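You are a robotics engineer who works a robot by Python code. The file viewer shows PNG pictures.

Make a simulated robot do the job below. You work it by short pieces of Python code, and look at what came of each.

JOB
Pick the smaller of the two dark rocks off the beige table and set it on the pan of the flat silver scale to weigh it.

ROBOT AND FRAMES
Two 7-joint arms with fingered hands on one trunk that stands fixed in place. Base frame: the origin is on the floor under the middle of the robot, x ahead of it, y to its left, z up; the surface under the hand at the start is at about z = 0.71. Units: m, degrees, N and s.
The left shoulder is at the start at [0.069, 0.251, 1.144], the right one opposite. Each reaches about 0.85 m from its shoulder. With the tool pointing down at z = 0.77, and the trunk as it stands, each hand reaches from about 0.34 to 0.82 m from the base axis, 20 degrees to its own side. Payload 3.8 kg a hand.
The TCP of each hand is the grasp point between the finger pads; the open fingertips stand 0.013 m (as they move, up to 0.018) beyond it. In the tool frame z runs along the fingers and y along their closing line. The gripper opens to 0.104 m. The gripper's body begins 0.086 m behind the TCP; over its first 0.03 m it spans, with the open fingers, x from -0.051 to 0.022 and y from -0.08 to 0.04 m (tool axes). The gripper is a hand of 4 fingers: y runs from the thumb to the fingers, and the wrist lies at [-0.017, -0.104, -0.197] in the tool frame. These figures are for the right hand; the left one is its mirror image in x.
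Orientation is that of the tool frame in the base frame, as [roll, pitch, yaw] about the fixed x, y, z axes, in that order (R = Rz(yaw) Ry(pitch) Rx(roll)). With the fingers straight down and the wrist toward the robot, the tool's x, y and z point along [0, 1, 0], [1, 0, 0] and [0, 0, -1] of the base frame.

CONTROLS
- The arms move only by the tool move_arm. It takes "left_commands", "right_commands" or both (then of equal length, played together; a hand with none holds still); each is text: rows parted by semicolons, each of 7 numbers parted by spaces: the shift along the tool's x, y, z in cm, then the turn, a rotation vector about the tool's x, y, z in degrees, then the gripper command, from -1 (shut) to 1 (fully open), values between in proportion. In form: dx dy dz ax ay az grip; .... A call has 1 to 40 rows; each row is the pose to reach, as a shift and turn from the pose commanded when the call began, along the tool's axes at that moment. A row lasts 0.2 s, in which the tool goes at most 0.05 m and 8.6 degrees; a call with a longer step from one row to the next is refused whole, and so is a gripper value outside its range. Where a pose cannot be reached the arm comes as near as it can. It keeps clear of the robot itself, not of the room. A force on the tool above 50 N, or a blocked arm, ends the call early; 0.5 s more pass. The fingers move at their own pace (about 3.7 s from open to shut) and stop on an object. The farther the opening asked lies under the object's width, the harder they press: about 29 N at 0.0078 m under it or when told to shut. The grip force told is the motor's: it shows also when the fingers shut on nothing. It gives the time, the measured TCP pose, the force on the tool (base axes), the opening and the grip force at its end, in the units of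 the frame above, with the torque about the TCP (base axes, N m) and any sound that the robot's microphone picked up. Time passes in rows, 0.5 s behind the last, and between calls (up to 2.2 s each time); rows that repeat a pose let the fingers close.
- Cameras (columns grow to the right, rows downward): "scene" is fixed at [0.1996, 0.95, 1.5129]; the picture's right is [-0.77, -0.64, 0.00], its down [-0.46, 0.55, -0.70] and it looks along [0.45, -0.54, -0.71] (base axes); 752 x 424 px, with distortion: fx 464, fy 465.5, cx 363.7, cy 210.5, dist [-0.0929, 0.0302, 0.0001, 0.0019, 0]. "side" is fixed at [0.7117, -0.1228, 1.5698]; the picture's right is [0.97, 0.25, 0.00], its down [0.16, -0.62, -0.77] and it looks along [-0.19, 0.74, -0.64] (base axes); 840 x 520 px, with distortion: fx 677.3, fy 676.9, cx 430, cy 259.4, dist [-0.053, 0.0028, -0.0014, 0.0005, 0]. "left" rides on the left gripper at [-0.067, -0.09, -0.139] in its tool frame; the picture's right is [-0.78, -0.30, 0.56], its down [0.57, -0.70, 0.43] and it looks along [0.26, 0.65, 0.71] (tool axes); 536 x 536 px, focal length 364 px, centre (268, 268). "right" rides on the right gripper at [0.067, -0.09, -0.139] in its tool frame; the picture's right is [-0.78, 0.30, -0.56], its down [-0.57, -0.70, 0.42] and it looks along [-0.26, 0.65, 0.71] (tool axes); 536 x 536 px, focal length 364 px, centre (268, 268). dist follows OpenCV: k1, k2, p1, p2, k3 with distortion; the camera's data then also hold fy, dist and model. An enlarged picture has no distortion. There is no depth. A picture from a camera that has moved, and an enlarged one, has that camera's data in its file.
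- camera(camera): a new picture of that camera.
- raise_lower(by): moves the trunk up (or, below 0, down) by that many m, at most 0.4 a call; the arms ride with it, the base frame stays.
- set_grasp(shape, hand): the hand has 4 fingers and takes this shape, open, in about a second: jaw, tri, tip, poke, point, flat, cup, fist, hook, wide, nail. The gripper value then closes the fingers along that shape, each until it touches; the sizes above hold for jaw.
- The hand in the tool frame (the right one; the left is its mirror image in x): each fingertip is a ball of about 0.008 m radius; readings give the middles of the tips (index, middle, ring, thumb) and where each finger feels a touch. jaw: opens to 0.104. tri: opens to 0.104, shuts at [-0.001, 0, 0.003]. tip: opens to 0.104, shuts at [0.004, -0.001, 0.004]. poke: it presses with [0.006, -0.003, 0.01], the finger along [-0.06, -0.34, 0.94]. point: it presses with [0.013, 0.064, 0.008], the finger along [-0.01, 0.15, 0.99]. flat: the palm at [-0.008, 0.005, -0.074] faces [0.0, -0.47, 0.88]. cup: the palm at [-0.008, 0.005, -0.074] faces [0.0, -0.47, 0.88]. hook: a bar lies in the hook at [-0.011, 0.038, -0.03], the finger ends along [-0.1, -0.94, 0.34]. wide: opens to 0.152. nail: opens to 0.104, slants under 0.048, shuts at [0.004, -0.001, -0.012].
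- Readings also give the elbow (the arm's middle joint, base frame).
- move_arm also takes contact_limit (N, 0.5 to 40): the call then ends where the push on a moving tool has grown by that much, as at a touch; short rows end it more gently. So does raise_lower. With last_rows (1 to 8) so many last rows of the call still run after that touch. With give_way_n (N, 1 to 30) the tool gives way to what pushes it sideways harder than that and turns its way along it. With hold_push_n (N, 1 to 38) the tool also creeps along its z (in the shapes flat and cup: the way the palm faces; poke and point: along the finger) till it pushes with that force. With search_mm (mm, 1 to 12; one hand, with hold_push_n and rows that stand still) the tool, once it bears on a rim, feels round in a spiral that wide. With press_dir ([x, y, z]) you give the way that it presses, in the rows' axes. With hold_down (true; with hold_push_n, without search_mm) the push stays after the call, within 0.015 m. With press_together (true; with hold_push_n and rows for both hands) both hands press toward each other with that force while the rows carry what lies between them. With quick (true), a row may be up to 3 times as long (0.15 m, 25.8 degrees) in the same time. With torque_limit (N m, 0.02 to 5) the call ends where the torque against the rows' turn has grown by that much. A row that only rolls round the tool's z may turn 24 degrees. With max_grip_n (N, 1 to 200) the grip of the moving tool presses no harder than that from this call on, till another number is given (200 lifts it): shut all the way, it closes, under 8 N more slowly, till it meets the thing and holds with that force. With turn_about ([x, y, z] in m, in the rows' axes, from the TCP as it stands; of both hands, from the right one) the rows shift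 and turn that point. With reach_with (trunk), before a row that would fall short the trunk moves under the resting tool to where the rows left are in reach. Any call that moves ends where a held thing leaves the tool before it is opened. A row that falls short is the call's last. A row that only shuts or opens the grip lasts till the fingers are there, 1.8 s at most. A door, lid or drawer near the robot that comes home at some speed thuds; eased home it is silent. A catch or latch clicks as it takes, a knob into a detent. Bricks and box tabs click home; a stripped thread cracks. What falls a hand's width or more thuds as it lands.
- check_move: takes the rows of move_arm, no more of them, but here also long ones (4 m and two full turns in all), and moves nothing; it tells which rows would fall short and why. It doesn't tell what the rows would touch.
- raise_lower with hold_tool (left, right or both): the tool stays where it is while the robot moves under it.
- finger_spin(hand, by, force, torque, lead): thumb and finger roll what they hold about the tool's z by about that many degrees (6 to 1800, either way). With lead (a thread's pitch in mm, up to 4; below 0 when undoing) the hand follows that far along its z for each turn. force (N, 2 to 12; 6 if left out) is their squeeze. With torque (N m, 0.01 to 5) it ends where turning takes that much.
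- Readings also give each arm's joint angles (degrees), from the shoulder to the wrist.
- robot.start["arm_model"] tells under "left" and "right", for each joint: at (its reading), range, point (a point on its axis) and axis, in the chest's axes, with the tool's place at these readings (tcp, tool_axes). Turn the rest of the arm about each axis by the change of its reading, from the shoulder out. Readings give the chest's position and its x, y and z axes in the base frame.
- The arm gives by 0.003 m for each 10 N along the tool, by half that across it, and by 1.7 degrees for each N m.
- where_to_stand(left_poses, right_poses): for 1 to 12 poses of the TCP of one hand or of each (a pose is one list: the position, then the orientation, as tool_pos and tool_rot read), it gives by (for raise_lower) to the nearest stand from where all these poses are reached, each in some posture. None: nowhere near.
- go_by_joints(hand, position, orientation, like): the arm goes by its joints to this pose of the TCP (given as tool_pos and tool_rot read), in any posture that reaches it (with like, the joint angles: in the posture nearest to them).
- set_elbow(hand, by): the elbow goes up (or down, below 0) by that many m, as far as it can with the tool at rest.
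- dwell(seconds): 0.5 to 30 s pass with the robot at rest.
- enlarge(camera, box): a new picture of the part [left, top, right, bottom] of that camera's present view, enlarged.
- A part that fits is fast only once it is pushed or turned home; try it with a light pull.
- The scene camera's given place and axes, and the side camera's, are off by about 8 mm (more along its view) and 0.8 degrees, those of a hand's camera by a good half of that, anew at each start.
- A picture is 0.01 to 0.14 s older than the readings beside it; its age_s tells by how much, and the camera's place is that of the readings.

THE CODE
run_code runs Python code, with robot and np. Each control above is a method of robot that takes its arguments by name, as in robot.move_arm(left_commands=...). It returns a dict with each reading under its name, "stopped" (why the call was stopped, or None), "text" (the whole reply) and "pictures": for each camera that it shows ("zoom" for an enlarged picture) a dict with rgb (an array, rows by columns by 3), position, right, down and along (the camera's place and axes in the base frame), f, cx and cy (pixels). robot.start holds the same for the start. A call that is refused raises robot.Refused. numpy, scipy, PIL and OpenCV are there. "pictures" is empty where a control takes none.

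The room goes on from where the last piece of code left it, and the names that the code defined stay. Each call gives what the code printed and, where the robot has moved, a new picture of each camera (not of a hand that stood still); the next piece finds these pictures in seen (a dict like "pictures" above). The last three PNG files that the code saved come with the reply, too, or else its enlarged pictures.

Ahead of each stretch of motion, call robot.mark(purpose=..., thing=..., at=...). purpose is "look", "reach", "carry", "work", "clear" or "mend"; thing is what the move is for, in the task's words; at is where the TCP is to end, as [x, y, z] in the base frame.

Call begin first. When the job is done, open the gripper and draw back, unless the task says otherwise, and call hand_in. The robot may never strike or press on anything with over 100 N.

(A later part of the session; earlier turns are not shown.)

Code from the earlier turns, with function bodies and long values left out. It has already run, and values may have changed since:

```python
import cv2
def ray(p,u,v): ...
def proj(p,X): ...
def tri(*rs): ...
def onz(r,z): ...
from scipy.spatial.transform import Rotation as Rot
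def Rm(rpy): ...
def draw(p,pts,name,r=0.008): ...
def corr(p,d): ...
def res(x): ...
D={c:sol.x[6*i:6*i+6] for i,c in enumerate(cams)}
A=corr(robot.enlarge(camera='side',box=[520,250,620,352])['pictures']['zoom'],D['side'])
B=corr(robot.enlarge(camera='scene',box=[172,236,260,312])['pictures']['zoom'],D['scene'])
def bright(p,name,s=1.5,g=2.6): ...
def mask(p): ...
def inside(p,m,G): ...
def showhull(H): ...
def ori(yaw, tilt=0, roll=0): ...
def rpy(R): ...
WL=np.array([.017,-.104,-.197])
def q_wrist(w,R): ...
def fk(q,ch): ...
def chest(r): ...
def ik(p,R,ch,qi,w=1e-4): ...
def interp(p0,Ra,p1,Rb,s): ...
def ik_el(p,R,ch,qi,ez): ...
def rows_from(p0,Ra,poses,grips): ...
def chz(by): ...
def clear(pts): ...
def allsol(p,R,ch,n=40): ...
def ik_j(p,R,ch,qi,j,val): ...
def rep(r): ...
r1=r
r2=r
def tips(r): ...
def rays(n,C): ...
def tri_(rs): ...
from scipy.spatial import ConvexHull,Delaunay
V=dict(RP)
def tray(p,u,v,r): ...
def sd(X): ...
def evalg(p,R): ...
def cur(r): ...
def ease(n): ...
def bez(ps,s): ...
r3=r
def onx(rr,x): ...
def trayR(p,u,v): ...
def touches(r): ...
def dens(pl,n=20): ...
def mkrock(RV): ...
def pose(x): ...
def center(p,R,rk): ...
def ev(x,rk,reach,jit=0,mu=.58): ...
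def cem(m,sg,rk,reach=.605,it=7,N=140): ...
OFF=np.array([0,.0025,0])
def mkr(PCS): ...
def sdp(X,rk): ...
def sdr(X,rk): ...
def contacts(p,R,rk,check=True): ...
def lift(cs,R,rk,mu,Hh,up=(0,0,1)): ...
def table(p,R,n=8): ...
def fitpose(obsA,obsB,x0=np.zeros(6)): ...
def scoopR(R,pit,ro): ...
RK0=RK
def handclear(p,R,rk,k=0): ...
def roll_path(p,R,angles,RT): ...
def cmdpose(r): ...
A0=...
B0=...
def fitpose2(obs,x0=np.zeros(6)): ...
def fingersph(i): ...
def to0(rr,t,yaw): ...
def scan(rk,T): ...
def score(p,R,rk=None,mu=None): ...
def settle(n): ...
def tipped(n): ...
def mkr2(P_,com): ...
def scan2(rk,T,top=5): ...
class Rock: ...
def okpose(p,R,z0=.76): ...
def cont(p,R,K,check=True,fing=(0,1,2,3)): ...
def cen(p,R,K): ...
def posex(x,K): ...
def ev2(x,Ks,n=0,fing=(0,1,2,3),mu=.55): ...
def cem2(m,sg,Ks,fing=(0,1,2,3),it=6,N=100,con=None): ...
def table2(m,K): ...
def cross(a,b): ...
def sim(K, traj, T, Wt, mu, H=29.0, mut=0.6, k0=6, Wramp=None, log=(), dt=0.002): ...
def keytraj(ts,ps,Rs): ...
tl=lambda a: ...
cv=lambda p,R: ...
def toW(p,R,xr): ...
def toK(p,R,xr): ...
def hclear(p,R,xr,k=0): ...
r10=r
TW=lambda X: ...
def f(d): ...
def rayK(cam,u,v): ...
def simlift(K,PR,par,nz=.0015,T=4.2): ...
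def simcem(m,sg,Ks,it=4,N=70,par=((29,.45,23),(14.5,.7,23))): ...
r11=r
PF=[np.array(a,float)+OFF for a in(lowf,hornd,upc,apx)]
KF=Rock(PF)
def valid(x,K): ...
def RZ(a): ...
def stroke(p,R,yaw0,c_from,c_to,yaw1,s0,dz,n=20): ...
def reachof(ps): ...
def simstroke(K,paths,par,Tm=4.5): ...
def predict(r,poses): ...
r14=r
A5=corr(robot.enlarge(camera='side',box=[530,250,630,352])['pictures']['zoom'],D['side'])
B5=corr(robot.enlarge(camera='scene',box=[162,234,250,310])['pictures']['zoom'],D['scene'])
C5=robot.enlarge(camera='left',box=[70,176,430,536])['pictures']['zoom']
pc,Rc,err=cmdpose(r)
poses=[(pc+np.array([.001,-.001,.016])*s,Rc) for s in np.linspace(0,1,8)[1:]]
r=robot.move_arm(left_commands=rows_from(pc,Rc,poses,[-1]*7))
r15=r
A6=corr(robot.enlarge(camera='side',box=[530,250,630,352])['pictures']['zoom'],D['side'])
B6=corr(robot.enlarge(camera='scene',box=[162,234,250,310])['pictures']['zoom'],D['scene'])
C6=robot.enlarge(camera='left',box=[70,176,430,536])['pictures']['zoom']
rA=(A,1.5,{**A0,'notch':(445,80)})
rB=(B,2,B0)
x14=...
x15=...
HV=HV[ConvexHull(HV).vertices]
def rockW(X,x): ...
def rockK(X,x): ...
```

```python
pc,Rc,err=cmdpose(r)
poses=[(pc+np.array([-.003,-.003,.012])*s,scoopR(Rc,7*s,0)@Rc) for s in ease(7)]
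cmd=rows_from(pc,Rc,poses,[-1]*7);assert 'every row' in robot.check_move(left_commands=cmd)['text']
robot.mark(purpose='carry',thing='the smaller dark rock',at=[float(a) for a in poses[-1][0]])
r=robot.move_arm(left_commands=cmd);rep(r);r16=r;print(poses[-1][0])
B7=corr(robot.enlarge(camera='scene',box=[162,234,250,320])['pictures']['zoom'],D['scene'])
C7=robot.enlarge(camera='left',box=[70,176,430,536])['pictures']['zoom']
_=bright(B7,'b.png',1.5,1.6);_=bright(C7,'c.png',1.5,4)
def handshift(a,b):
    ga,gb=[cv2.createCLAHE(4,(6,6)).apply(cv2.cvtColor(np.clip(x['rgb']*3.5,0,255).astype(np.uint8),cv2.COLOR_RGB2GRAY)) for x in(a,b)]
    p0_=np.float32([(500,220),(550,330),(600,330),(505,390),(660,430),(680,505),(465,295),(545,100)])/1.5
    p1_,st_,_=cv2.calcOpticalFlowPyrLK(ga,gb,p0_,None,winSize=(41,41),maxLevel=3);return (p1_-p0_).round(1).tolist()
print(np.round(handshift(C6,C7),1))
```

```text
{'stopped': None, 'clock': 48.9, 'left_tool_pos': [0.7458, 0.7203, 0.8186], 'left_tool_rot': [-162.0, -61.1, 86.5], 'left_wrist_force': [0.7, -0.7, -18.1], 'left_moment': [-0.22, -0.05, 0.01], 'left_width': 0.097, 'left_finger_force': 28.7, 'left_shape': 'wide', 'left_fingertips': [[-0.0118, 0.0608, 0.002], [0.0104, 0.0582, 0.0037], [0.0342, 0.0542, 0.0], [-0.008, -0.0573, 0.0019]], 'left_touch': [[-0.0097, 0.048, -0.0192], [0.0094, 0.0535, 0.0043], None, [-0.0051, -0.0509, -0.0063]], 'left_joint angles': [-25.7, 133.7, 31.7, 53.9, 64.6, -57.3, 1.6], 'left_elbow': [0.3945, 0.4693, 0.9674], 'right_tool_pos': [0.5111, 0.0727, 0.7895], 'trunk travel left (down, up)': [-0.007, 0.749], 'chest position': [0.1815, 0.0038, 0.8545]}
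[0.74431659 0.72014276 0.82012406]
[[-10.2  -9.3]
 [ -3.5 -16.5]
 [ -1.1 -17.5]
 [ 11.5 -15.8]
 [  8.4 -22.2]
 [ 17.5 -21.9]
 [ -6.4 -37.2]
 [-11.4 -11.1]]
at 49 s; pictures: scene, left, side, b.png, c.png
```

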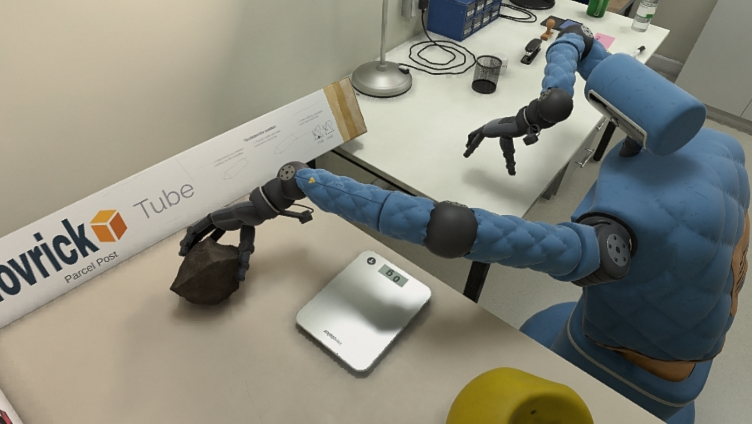

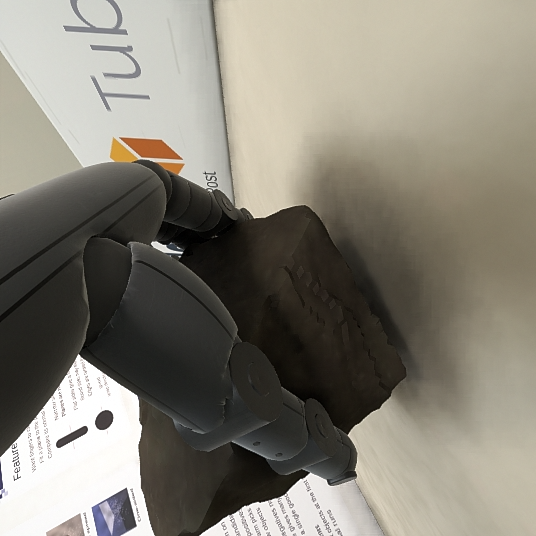

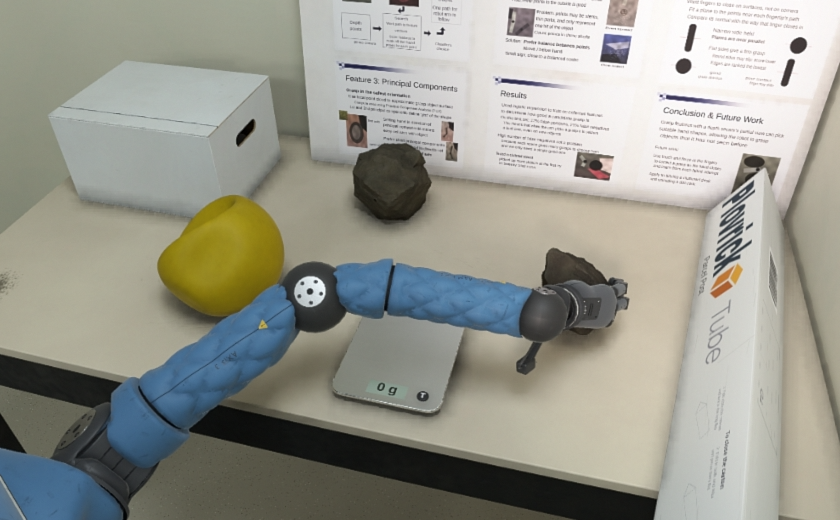

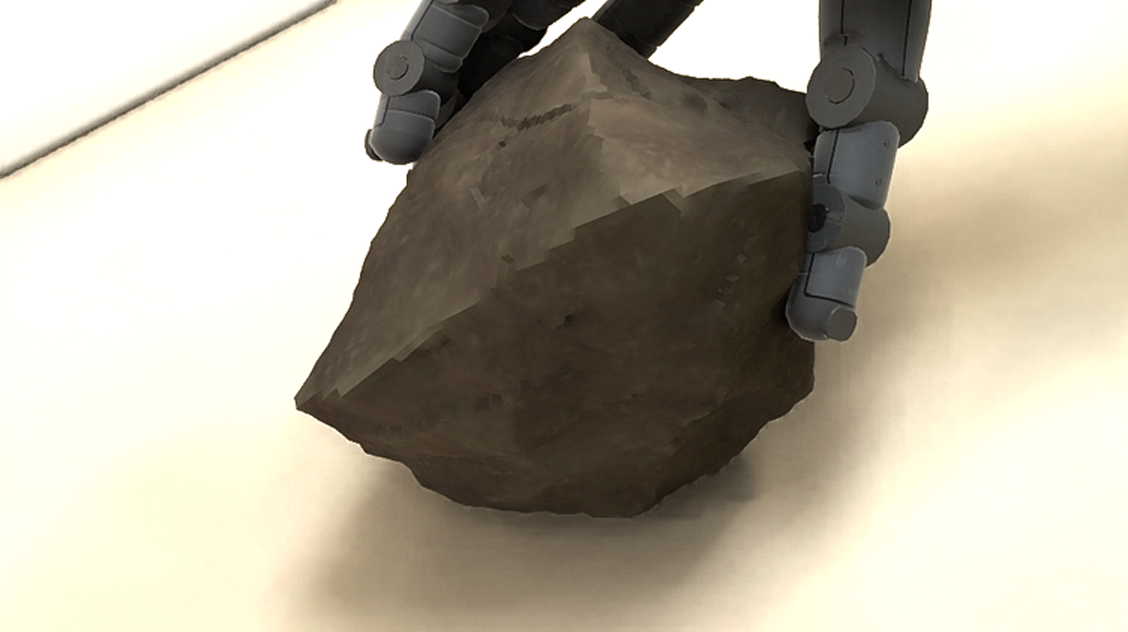

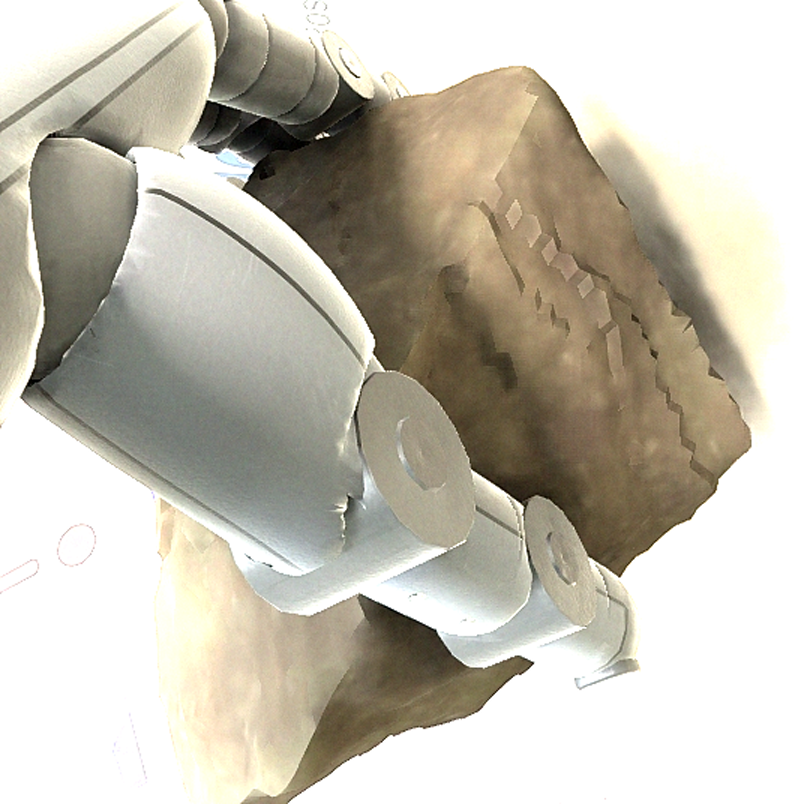

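```python
r=robot.dwell(seconds=1.0);rep(r);r17=r
A8=corr(robot.enlarge(camera='side',box=[525,240,635,352])['pictures']['zoom'],D['side'])
B8=corr(robot.enlarge(camera='scene',box=[162,234,250,310])['pictures']['zoom'],D['scene'])
C8=robot.enlarge(camera='left',box=[70,176,430,536])['pictures']['zoom']
_=bright(A8,'a.png',1.5,2.3);_=bright(B8,'b.png',2,3);_=bright(C8,'c.png',1.5,4)
print(np.round(handshift(C7,C8),1).tolist())
```

```text
{'stopped': None, 'clock': 49.9, 'left_tool_pos': [0.7451, 0.7215, 0.8171], 'left_tool_rot': [-161.4, -61.8, 85.8], 'left_wrist_force': [0.7, 0.4, -18.6], 'left_mean force': [-0.23, 0.04, -18.49], 'left_moment': [-0.25, -0.07, 0.0], 'left_width': 0.097, 'left_finger_force': 28.7, 'left_shape': 'wide', 'left_fingertips': [[-0.0118, 0.0608, 0.002], [0.0104, 0.0582, 0.0037], [0.0342, 0.0542, 0.0], [-0.008, -0.0573, 0.0019]], 'left_touch': [[-0.0098, 0.0476, -0.019], [0.01, 0.0531, 0.0033], None, [-0.0057, -0.0508, -0.0058]], 'left_joint angles': [-25.7, 133.7, 31.3, 54.2, 64.0, -57.4, 2.0], 'left_elbow': [0.3945, 0.4693, 0.9674], 'right_tool_pos': [0.5129, 0.0723, 0.7898], 'trunk travel left (down, up)': [-0.007, 0.749], 'chest position': [0.1816, 0.0039, 0.8544]}
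[[-0.1, 0.0], [0.0, -0.1], [-0.1, 0.1], [0.2, -0.5], [0.0, 0.1], [0.2, -0.2], [0.6, -1.3], [-0.3, -0.4]]
at 50 s; pictures: scene, side, a.png, b.png, c.png
```

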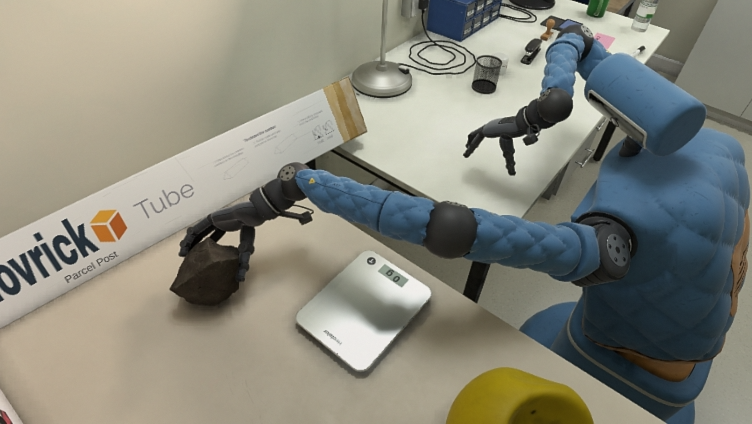

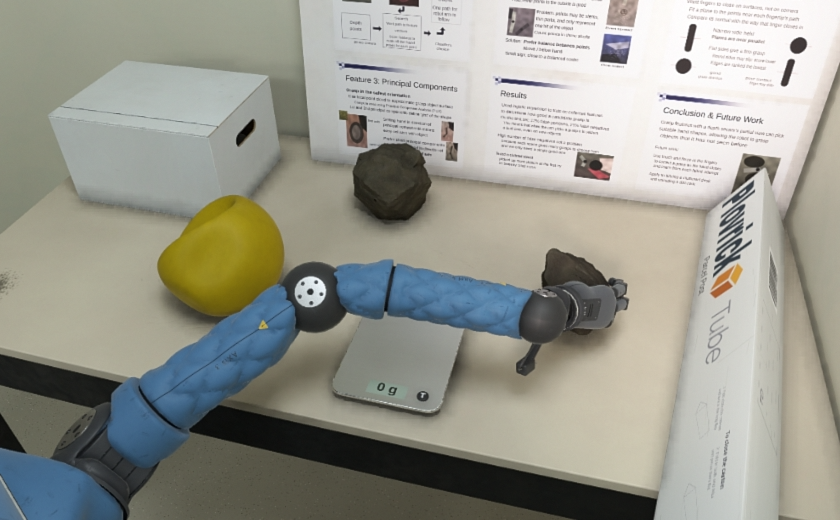

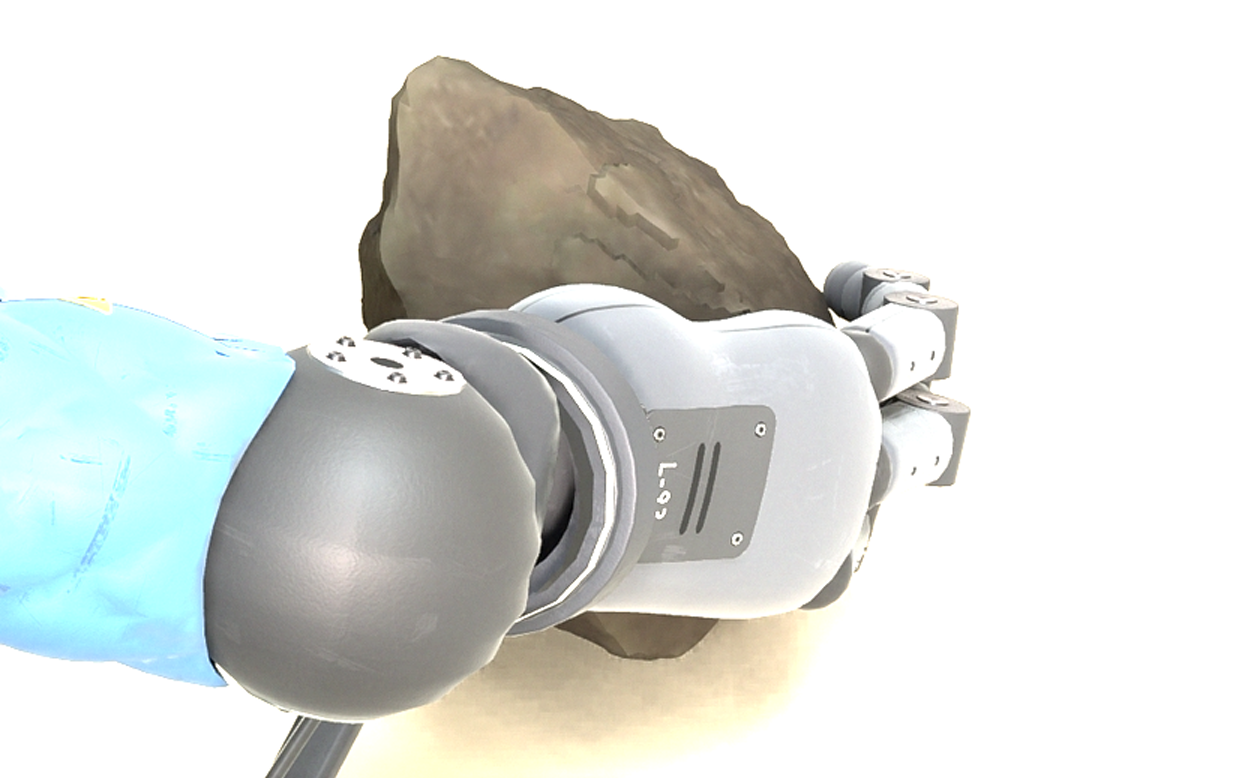

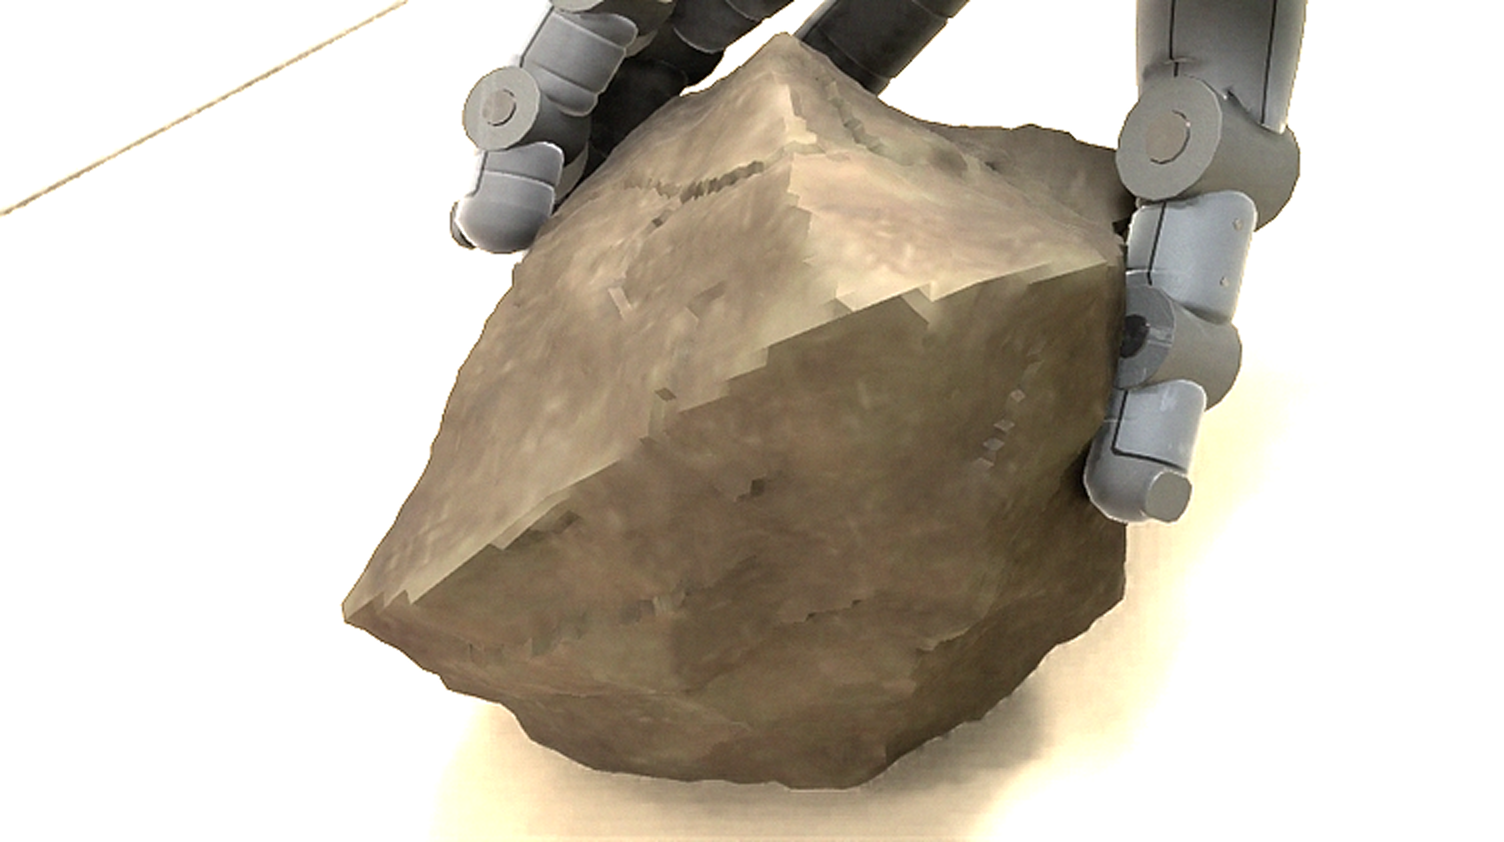

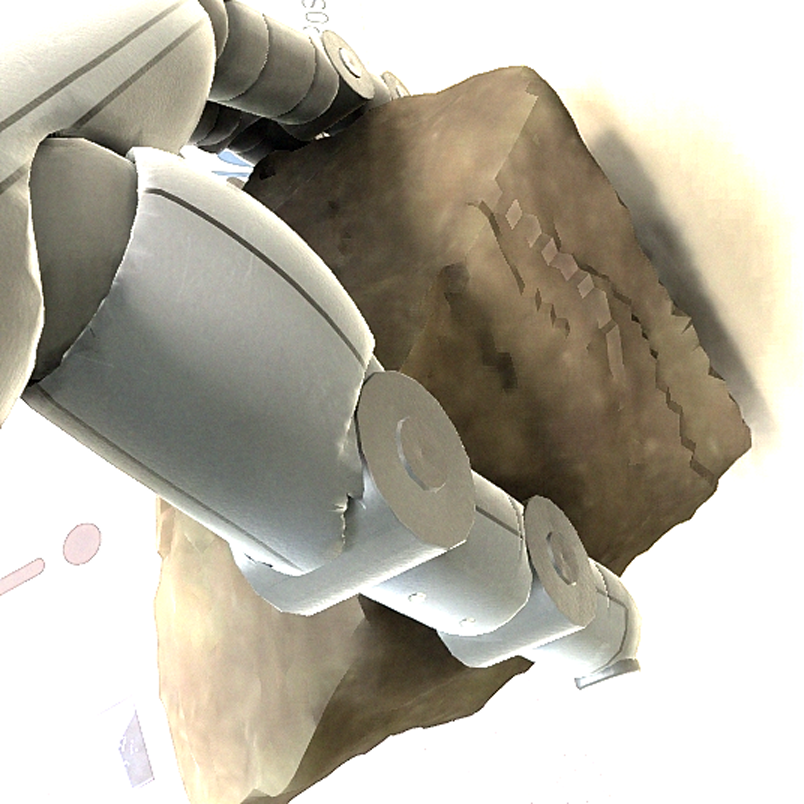

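```python
x17=fitpose2([(A8,1.5,{'fartip':(439,58),'rfar':(718,174),'cr1':(677,243),'ntl':(618,654),'notch':(398,99),'cr3':(578,237)},rA),(B8,2,{'rfar':(343,612),'apex':(783,34),'cr1':(790,85),'fartip':(840,299),'notch':(926,289),'lbot':(1124,595),'patch':(995,445)},rB)])
p,R=cur(r);W=rockW(HV,x17);print('com',rockW(KF.com,x17).round(4),'low',W[np.argsort(W[:,2])[:3]].round(4).tolist())
HT=(W-p)@R;CT=(rockW(KF.com,x17)-p)@R;upR=Rot.from_rotvec(x17[3:]).as_matrix()[:,2];print('rock up',upR.round(3),np.degrees(np.arccos(upR[2])))
def chain(q,segs,show=True):
    for (p0,R0_,c0_),(p1,R1,c1_) in zip(segs[:-1],segs[1:]):
        cl=[];em=0
        for s in np.linspace(0,1,13)[1:]:
            ch=interp(*c0_,*c1_,s);q,e=ik(*interp(p0,R0_,p1,R1,s),ch,q);pts=fk(q,ch)[2];cl.append(clear(pts));em=max(em,e)
        if show:print('  ',p1.round(3),q.round(0),round(em,3),pts[3].round(2),pts[5].round(2),np.min(cl,0))
    return q
for a,b in((r1,r2),(r2,r3),(r10,r11)):
    chain(np.array(a['left_joint angles']),[(*cur(a),chest(a)),(*cur(b),chest(b))]);print('      real',b['left_joint angles'])
chn=chest(r)
def chz(z):return (np.array([np.interp(z,[.8545,.924,1.045,1.1456],[.181,.1445,.075,.0527]),.001,z]),Rot.from_euler('y',np.interp(z,[.8545,.924,1.045,1.1456],[28.2,22.1,12,7.7]),degrees=True).as_matrix())
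ax=np.cross(upR,[0,0,1]);Rl=Rot.from_rotvec(ax/np.linalg.norm(ax)*np.arccos(upR[2])).as_matrix()@R;print(rpy(Rl),'cam',(Rl@[-.067,-.09,-.139]).round(3),'wrist',(Rl@WL).round(3),'low',(HT@Rl.T)[:,2].min())
q=np.array(r['left_joint angles'])
for zt,pm in((.8545,[.665,.655,.82]),(1.0,[.665,.655,.82]),(1.06,[.665,.655,.82]),(1.11,[.66,.64,.82])):
  for yw in(0,-15):
    print(zt,yw);pm=np.array(pm);Rq=RZ(yw)@Rl
    chain(q,[(p,R,chn),(pm,Rl,chn),(pm,Rl,chz(zt)),(np.array([.495,.58,.838]),Rq,chz(zt)),(np.array([.495,.58,.822]),Rq,chz(zt)),(np.array([.51,.51,.89]),Rq,chz(zt))])
```

```text
[0.0054 0.0098 0.0151] [-5.56 -3.11 17.86] 7.26204487106952
com [0.7393 0.7335 0.8227] low [[0.7061, 0.7632, 0.7722], [0.7497, 0.7778, 0.7729], [0.7523, 0.7948, 0.7755]]
rock up [-0.068  0.087  0.994] 6.344861554012425
   [0.636 0.672 0.906] [   4.  137.   -9.   94. -110.   56.  -14.] 0.0 [0.26 0.47 1.13] [0.53 0.51 1.02] [0.142 0.169]
      real [5.4, 137.4, -9.1, 94.9, -110.6, 56.6, -14.0]
   [0.735 0.718 0.811] [ -26.  130.    4.   73. -135.   37.    5.] 0.0 [0.34 0.5  1.04] [0.59 0.57 0.89] [0.105 0.075]
      real [-24.4, 127.9, 6.3, 73.9, -136.5, 39.8, 2.3]
   [0.744 0.723 0.791] [-30. 131.  37.  51.  68. -55.  -0.] 0.0 [0.4  0.48 0.95] [0.69 0.56 0.93] [0.124 0.084]
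      real [-28.7, 131.3, 36.7, 51.3, 67.7, -55.8, -0.3]
[-150.8, -66.14, 76.26] cam [-0.053 -0.171  0.006] wrist [-0.042 -0.192  0.106] low -0.04017970902090062
0.8545 0
   [0.665 0.655 0.82 ] [ -7. 126.  23.  90.  51. -76.  15.] 0.0 [0.33 0.51 0.99] [0.62 0.46 0.93] [0.078 0.093]
   [0.665 0.655 0.82 ] [ -8. 126.  23.  89.  51. -75.  15.] 0.0 [0.33 0.5  0.99] [0.62 0.46 0.93] [0.078 0.097]
   [0.495 0.58  0.838] [  39.  108.   -0.  132.   46. -104.   14.] 0.0 [0.21 0.56 0.95] [0.45 0.39 0.94] [-0.048  0.076]
   [0.495 0.58  0.822] [  39.  107.   -2.  133.   44. -104.   15.] 0.0 [0.21 0.56 0.94] [0.45 0.39 0.93] [-0.054  0.073]
   [0.51 0.51 0.89] [  22.  124.   23.  130.   64. -106.   23.] 0.0 [0.24 0.51 1.03] [0.47 0.32 1.  ] [-0.046  0.076]
0.8545 -15
   [0.665 0.655 0.82 ] [ -7. 126.  23.  90.  51. -76.  15.] 0.0 [0.33 0.51 0.99] [0.62 0.46 0.93] [0.078 0.093]
   [0.665 0.655 0.82 ] [ -8. 126.  23.  89.  51. -75.  15.] 0.0 [0.33 0.5  0.99] [0.62 0.46 0.93] [0.078 0.097]
   [0.495 0.58  0.838] [ 62. 118. -25. 138.  47. -82.  10.] 0.0 [0.14 0.54 0.98] [0.4  0.41 0.94] [-0.057  0.071]
   [0.495 0.58  0.822] [ 62. 117. -28. 139.  44. -82.  12.] 0.0 [0.14 0.54 0.97] [0.4  0.41 0.93] [-0.03   0.086]
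   [0.51 0.51 0.89] [ 40. 121.   9. 137.  61. -93.  13.] 0.0 [0.19 0.52 1.02] [0.42 0.34 1.  ] [-0.033  0.085]
1.0 0
   [0.665 0.655 0.82 ] [ -7. 126.  23.  90.  51. -76.  15.] 0.0 [0.33 0.51 0.99] [0.62 0.46 0.93] [0.078 0.093]
   [0.665 0.655 0.82 ] [-52. 139.  27.  66.  52. -62.  29.] 0.0 [0.36 0.45 1.07] [0.62 0.46 0.93] [0.084 0.105]
   [0.495 0.58  0.838] [-23. 122.  13. 119.  40. -89.  44.] 0.0 [0.25 0.52 1.12] [0.45 0.39 0.94] [0.117 0.107]
   [0.495 0.58  0.822] [-26. 122.  13. 118.  38. -89.  46.] 0.0 [0.26 0.52 1.11] [0.45 0.39 0.93] [0.114 0.11 ]
   [0.51 0.51 0.89] [-23. 131.  24. 121.  52. -96.  44.] 0.0 [0.28 0.48 1.15] [0.47 0.32 1.  ] [0.119 0.116]
1.0 -15
   [0.665 0.655 0.82 ] [ -7. 126.  23.  90.  51. -76.  15.] 0.0 [0.33 0.51 0.99] [0.62 0.46 0.93] [0.078 0.093]
   [0.665 0.655 0.82 ] [-52. 139.  27.  66.  52. -62.  29.] 0.0 [0.36 0.45 1.07] [0.62 0.46 0.93] [0.084 0.105]
   [0.495 0.58  0.838] [ -7. 113.  -1. 127.  25. -80.  35.] 0.0 [0.19 0.55 1.1 ] [0.4  0.41 0.94] [0.076 0.107]
   [0.495 0.58  0.822] [-12. 113.   1. 126.  23. -80.  37.] 0.0 [0.2  0.55 1.09] [0.4  0.41 0.93] [0.07  0.108]
   [0.51 0.51 0.89] [-13. 124.  16. 130.  40. -88.  37.] 0.0 [0.23 0.51 1.14] [0.42 0.34 1.  ] [0.076 0.114]
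1.06 0
   [0.665 0.655 0.82 ] [ -7. 126.  23.  90.  51. -76.  15.] 0.0 [0.33 0.51 0.99] [0.62 0.46 0.93] [0.078 0.093]
   [0.665 0.655 0.82 ] [-66. 147.  19.  54.  60. -51.  34.] 0.093 [0.36 0.42 1.09] [0.61 0.46 0.93] [0.087 0.105]
   [0.495 0.58  0.838] [-40. 137.   8. 110.  44. -77.  59.] 0.0 [0.29 0.47 1.18] [0.45 0.39 0.94] [0.184 0.107]
   [0.495 0.58  0.822] [-43. 137.   9. 108.  43. -77.  61.] 0.0 [0.3  0.46 1.17] [0.45 0.39 0.93] [0.18 0.11]
   [0.51 0.51 0.89] [-36. 144.  16. 113.  55. -84.  56.] 0.0 [0.3  0.43 1.22] [0.47 0.32 1.  ] [0.185 0.116]
1.06 -15
   [0.665 0.655 0.82 ] [ -7. 126.  23.  90.  51. -76.  15.] 0.0 [0.33 0.51 0.99] [0.62 0.46 0.93] [0.078 0.093]
   [0.665 0.655 0.82 ] [-66. 147.  19.  54.  60. -51.  34.] 0.093 [0.36 0.42 1.09] [0.61 0.46 0.93] [0.087 0.105]
   [0.495 0.58  0.838] [-33. 132.   0. 118.  26. -72.  59.] 0.0 [0.26 0.49 1.19] [0.4  0.41 0.94] [0.15  0.107]
   [0.495 0.58  0.822] [-37. 132.   1. 117.  24. -73.  61.] 0.0 [0.27 0.49 1.18] [0.4  0.41 0.93] [0.144 0.108]
   [0.51 0.51 0.89] [-30. 139.   9. 123.  39. -78.  56.] 0.0 [0.27 0.46 1.23] [0.42 0.34 1.  ] [0.15  0.114]
1.11 0
   [0.66 0.64 0.82] [ -6. 127.  23.  93.  51. -78.  17.] 0.0 [0.33 0.5  1.  ] [0.62 0.45 0.93] [0.079 0.093]
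   [0.66 0.64 0.82] [-66. 147.  14.  63.  55. -47.  46.] 0.394 [0.35 0.42 1.15] [0.57 0.46 0.96] [0.09  0.105]
   [0.495 0.58  0.838] [-53. 142.   8. 103.  44. -74.  66.] 0.305 [0.32 0.44 1.2 ] [0.45 0.39 0.94] [0.202 0.113]
   [0.495 0.58  0.822] [-56. 142.   9. 101.  43. -74.  67.] 0.0 [0.32 0.44 1.19] [0.45 0.39 0.93] [0.197 0.11 ]
   [0.51 0.51 0.89] [-47. 147.  16. 108.  53. -81.  62.] 0.0 [0.32 0.42 1.24] [0.47 0.32 1.  ] [0.203 0.116]
1.11 -15
   [0.66 0.64 0.82] [ -6. 127.  23.  93.  51. -78.  17.] 0.0 [0.33 0.5  1.  ] [0.62 0.45 0.93] [0.079 0.093]
   [0.66 0.64 0.82] [-66. 147.  14.  63.  55. -47.  46.] 0.394 [0.35 0.42 1.15] [0.57 0.46 0.96] [0.09  0.105]
   [0.495 0.58  0.838] [-48. 137.   2. 112.  25. -70.  68.] 0.284 [0.29 0.47 1.21] [0.4  0.41 0.94] [0.166 0.111]
   [0.495 0.58  0.822] [-51. 138.   3. 110.  24. -71.  70.] 0.0 [0.3  0.47 1.2 ] [0.4  0.41 0.93] [0.161 0.108]
   [0.51 0.51 0.89] [-42. 144.   8. 118.  37. -76.  64.] 0.0 [0.3  0.43 1.25] [0.42 0.34 1.  ] [0.167 0.114]
at 50 s; pictures: none, as the robot has not moved
```

```python
def ease5(n):t=np.linspace(0,1,n+1)[1:];return t**3*(10-15*t+6*t*t)
pm_,Rm_=cur(r);pc,Rc,err=cmdpose(r);sag=pc-pm_;dR=Rc@Rm_.T;print(sag,err)
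pM=np.array([.674,.64,.8165])
poses=[interp(pc,Rc,pM+sag,dR@Rl,s) for s in ease5(15)]
cmd=rows_from(pc,Rc,poses,[-1]*15);assert 'every row' in robot.check_move(left_commands=cmd)['text'];print(predict(r,poses))
robot.mark(purpose='carry',thing='the smaller dark rock',at=[float(a) for a in pM])
r=robot.move_arm(left_commands=cmd);rep(r);r18=r
C9=robot.enlarge(camera='left',box=[70,176,430,536])['pictures']['zoom'];sh=np.array(handshift(C8,C9));print(sh.round(1).tolist())
assert r['stopped'] is None and np.median(np.linalg.norm(sh,axis=1))<6 and r['left_wrist_force'][2]<-16
r=robot.raise_lower(by=.12,hold_tool='left');print(r['text']);r19=r
C10=robot.enlarge(camera='left',box=[70,176,430,536])['pictures']['zoom'];print(np.round(handshift(C9,C10),1).tolist());_=bright(C10,'c.png',1.5,4)
```

```text
[-0.00156893 -0.00113702  0.00331038] 0.0009313662993362115
(array([ -9., 128.,  24.,  90.,  52., -77.,  17.]), array([0.344, 0.498, 0.998]), array([0.09 , 0.092]))
{'stopped': None, 'clock': 53.8, 'left_tool_pos': [0.6724, 0.6388, 0.8188], 'left_tool_rot': [-151.3, -65.7, 76.6], 'left_wrist_force': [-0.5, -0.4, -18.5], 'left_moment': [-0.21, -0.04, -0.01], 'left_width': 0.097, 'left_finger_force': 29.0, 'left_shape': 'wide', 'left_fingertips': [[-0.0118, 0.0608, 0.002], [0.0104, 0.0582, 0.0037], [0.0342, 0.0542, 0.0], [-0.008, -0.0573, 0.0019]], 'left_touch': [[-0.0099, 0.0472, -0.0187], [0.0101, 0.0528, 0.0035], None, [-0.0064, -0.0518, -0.0045]], 'left_joint angles': [-7.9, 128.3, 23.6, 90.3, 52.8, -76.9, 16.4], 'left_elbow': [0.3335, 0.495, 1.0054], 'right_tool_pos': [0.5128, 0.0723, 0.7898], 'trunk travel left (down, up)': [-0.007, 0.749], 'chest position': [0.1812, 0.0036, 0.8545]}
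[[-0.3, -0.5], [-0.2, -0.3], [-0.4, -0.1], [-6.9, -0.9], [-0.1, -0.4], [0.1, -0.7], [0.2, -0.4], [-1.0, -1.5]]
clock: 56.3
left_tool_pos: [0.6725, 0.6386, 0.8176]
left_tool_rot: [-151.0, -65.7, 76.4]
left_wrist_force: [-0.1, 0.6, -18.4]
left_moment: [-0.25, -0.06, 0.01]
left_width: 0.097
left_finger_force: 29.4
left_shape: wide
left_fingertips: [[-0.0118, 0.0608, 0.002], [0.0104, 0.0582, 0.0037], [0.0342, 0.0542, 0.0], [-0.0092, -0.0581, 0.0018]]
left_touch: [[-0.0104, 0.0474, -0.0184], [0.01, 0.0524, 0.0037], -, [-0.0063, -0.0514, -0.005]]
left_joint angles: [-41.3, 136.9, 25.4, 75.5, 51.8, -67.0, 29.0]
left_elbow: [0.3585, 0.4644, 1.0719]
right_tool_pos: [0.5127, 0.0725, 0.9098]
right_tool_rot: [-179.2, 0.0, 89.9]
right_wrist_force: [0.0, 0.2, -0.4]
right_moment: [-0.02, -0.01, 0.0]
right_width: 0.1036
right_finger_force: 0.0
right_shape: jaw
right_fingertips: [[0.0109, 0.0584, 0.0033], [-0.0105, 0.0593, 0.0042], [-0.0349, 0.0593, 0.0], [-0.0003, -0.0599, 0.0009]]
right_joint angles: [132.6, 4.5, -86.6, 104.3, -101.2, 95.1, -80.9]
right_elbow: [0.4294, -0.2455, 1.1039]
trunk travel left (down, up): [-0.127, 0.629]
chest position: [0.125, 0.0029, 0.9719]
chest axes: [[0.9481, -0.0011, -0.3179], [0.0, 1.0, -0.0034], [0.3179, 0.0032, 0.9481]]
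[[-0.4, -0.8], [0.2, -0.8], [0.2, -1.4], [11.3, -9.9], [0.9, -1.8], [1.3, -1.4], [0.6, -1.1], [-0.4, -0.7]]
at 56 s; pictures: scene, right, left, side, c.png
```

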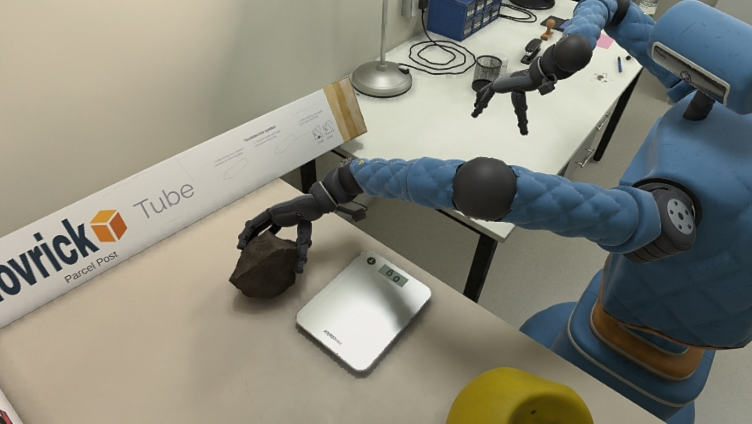

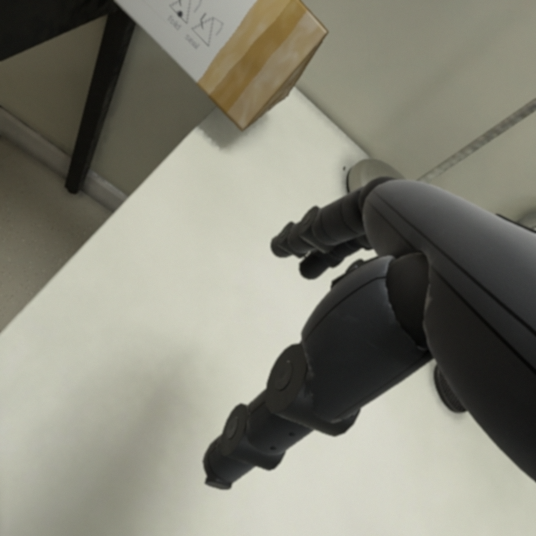

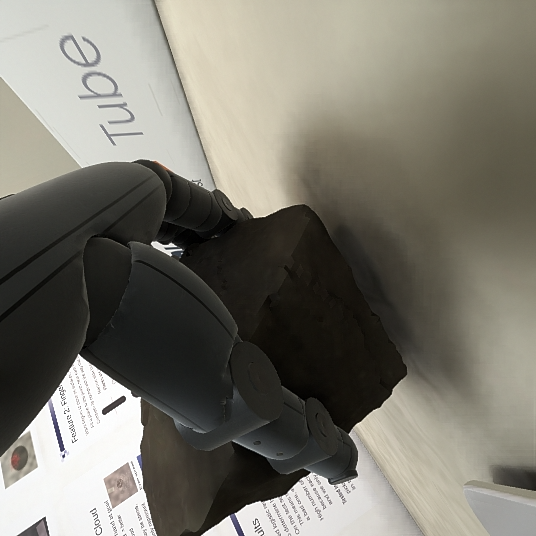

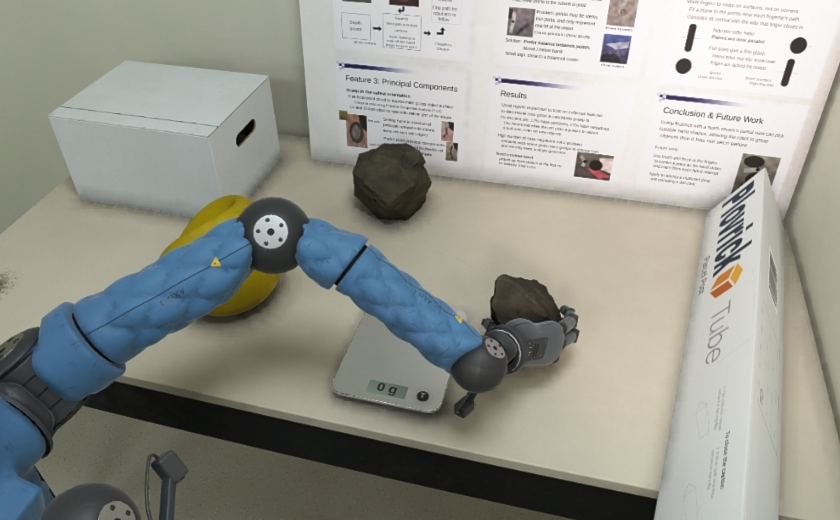

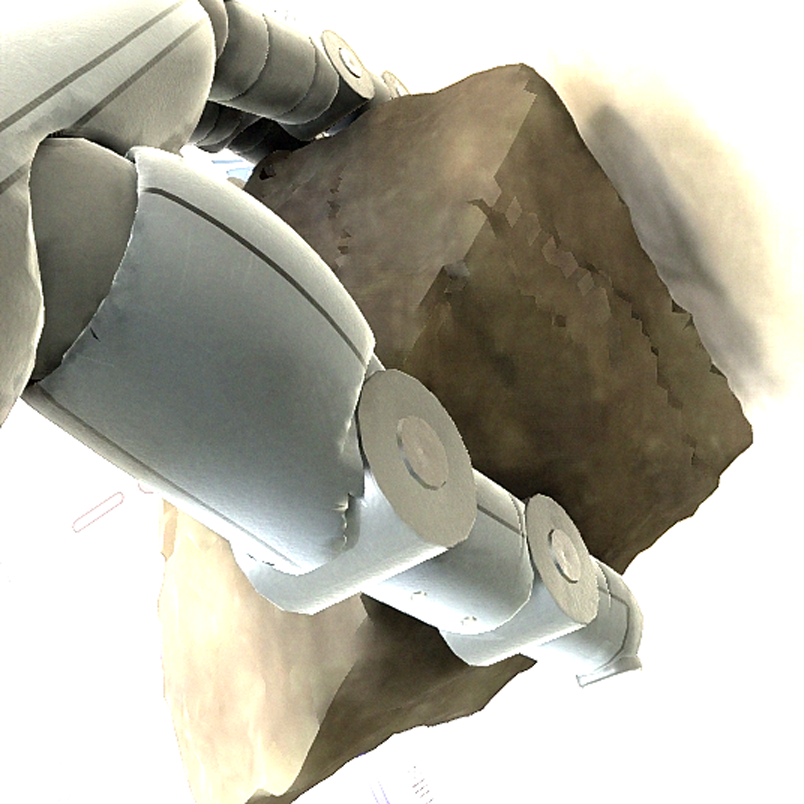

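```python
pm_,Rm_=cur(r);pc,Rc,err=cmdpose(r);sag=pc-pm_;print(sag,err);assert err<.01 and np.linalg.norm(sag)<.008
pO=np.array([.496,.584,.830])
path=[bez([pm_,pm_+[0,0,.03],pm_+[-.05,-.02,.026],pO+[.03,.005,.010],pO],s) for s in ease5(24)]
mc=1
for p in path:
    W=p+HT@Rm_.T;m=W[:,0]<.59
    if m.any():mc=min(mc,W[m,2].min()-.779)
print('clearance',mc,predict(r,[(p,Rm_) for p in path]));assert mc>.009
cmd=rows_from(pc,Rc,[(p+sag,Rc) for p in path],[-1]*24);assert 'every row' in robot.check_move(left_commands=cmd)['text']
robot.mark(purpose='carry',thing='the smaller dark rock',at=[.496,.584,.819])
r=robot.move_arm(left_commands=cmd);rep(r);r20=r
C11=robot.enlarge(camera='left',box=[70,176,430,536])['pictures']['zoom'];sh=np.array(handshift(C10,C11));print(sh.round(1).tolist())
assert r['stopped'] is None and np.median(np.linalg.norm(sh,axis=1))<8 and r['left_wrist_force'][2]<-15
pc=pO+sag
r=robot.move_arm(left_commands=rows_from(pc,Rc,[(pc-[0,0,.002*i],Rc) for i in range(1,11)],[-1]*10),contact_limit=12);print(r['text']);r21=r
_=robot.enlarge(camera='scene',box=[270,230,460,400]);_=robot.enlarge(camera='side',box=[310,270,490,430])
```

```text
[-0.00024095 -0.00033072  0.00200343] 0.0006024748987377426
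clearance 0.010997904358192256 (array([-10., 118.,   8., 124.,  39., -91.,  39.]), array([0.239, 0.535, 1.089]), array([0.087, 0.105]))
{'stopped': None, 'clock': 61.2, 'left_tool_pos': [0.4962, 0.5851, 0.8319], 'left_tool_rot': [-151.2, -65.8, 76.6], 'left_wrist_force': [0.1, -1.2, -18.4], 'left_moment': [-0.23, -0.07, 0.0], 'left_width': 0.097, 'left_finger_force': 28.9, 'left_shape': 'wide', 'left_fingertips': [[-0.0118, 0.0608, 0.002], [0.0104, 0.0582, 0.0037], [0.0342, 0.0542, 0.0], [-0.0092, -0.0581, 0.0018]], 'left_touch': [[-0.0092, 0.0484, -0.0196], [0.0104, 0.053, 0.0043], None, [-0.0061, -0.0517, -0.0052]], 'left_joint angles': [-9.1, 117.8, 8.4, 124.2, 39.4, -91.9, 38.9], 'left_elbow': [0.2318, 0.5343, 1.0904], 'right_tool_pos': [0.5116, 0.0719, 0.9084], 'trunk travel left (down, up)': [-0.127, 0.629], 'chest position': [0.1231, 0.0039, 0.9729]}
[[-0.4, -0.4], [-1.0, -0.3], [-20.2, 20.6], [-2.1, 0.1], [0.4, 6.9], [-0.0, -0.0], [-0.6, 1.0], [-1.2, -0.4]]
clock: 63.9
left_tool_pos: [0.4961, 0.5829, 0.8182]
left_tool_rot: [-151.5, -65.8, 76.9]
left_wrist_force: [1.0, 0.5, -10.0]
left_moment: [-0.32, -0.09, 0.0]
left_width: 0.0971
left_finger_force: 28.8
left_shape: wide
left_fingertips: [[-0.0118, 0.0608, 0.002], [0.0104, 0.0582, 0.0037], [0.0342, 0.0542, 0.0], [-0.007, -0.0575, 0.0022]]
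left_touch: [[-0.0101, 0.048, -0.0192], [0.0098, 0.0529, 0.0047], -, [-0.0052, -0.0508, -0.0056]]
left_joint angles: [-12.3, 117.7, 9.0, 124.0, 38.0, -91.7, 41.2]
left_elbow: [0.2378, 0.5325, 1.0881]
right_tool_pos: [0.5114, 0.0718, 0.9082]
right_tool_rot: [-179.3, -0.1, 90.0]
right_wrist_force: [-0.2, 0.6, -0.4]
right_moment: [-0.02, -0.03, -0.01]
right_width: 0.1036
right_finger_force: 0.1
right_shape: jaw
right_fingertips: [[0.0109, 0.0584, 0.0033], [-0.0105, 0.0593, 0.0042], [-0.0349, 0.0593, 0.0], [-0.0003, -0.0599, 0.0009]]
right_joint angles: [132.5, 4.3, -86.7, 103.9, -101.3, 95.0, -81.1]
right_elbow: [0.4285, -0.244, 1.1042]
left joints allow a turn about the tool's z of: [160.0, -60.0]
trunk travel left (down, up): [-0.124, 0.632]
chest position: [0.1218, 0.0024, 0.9731]
chest axes: [[0.9488, -0.0008, -0.316], [0.0, 1.0, -0.0025], [0.316, 0.0024, 0.9488]]
stopped in row 10 (left hand): the force on the tool changed by as much as was asked; the commanded pose now lies on the row's line, as far along as the tool got
at 64 s; pictures: scene, left, side, 533_zoom.png, 535_zoom.png, 536_zoom.png
```

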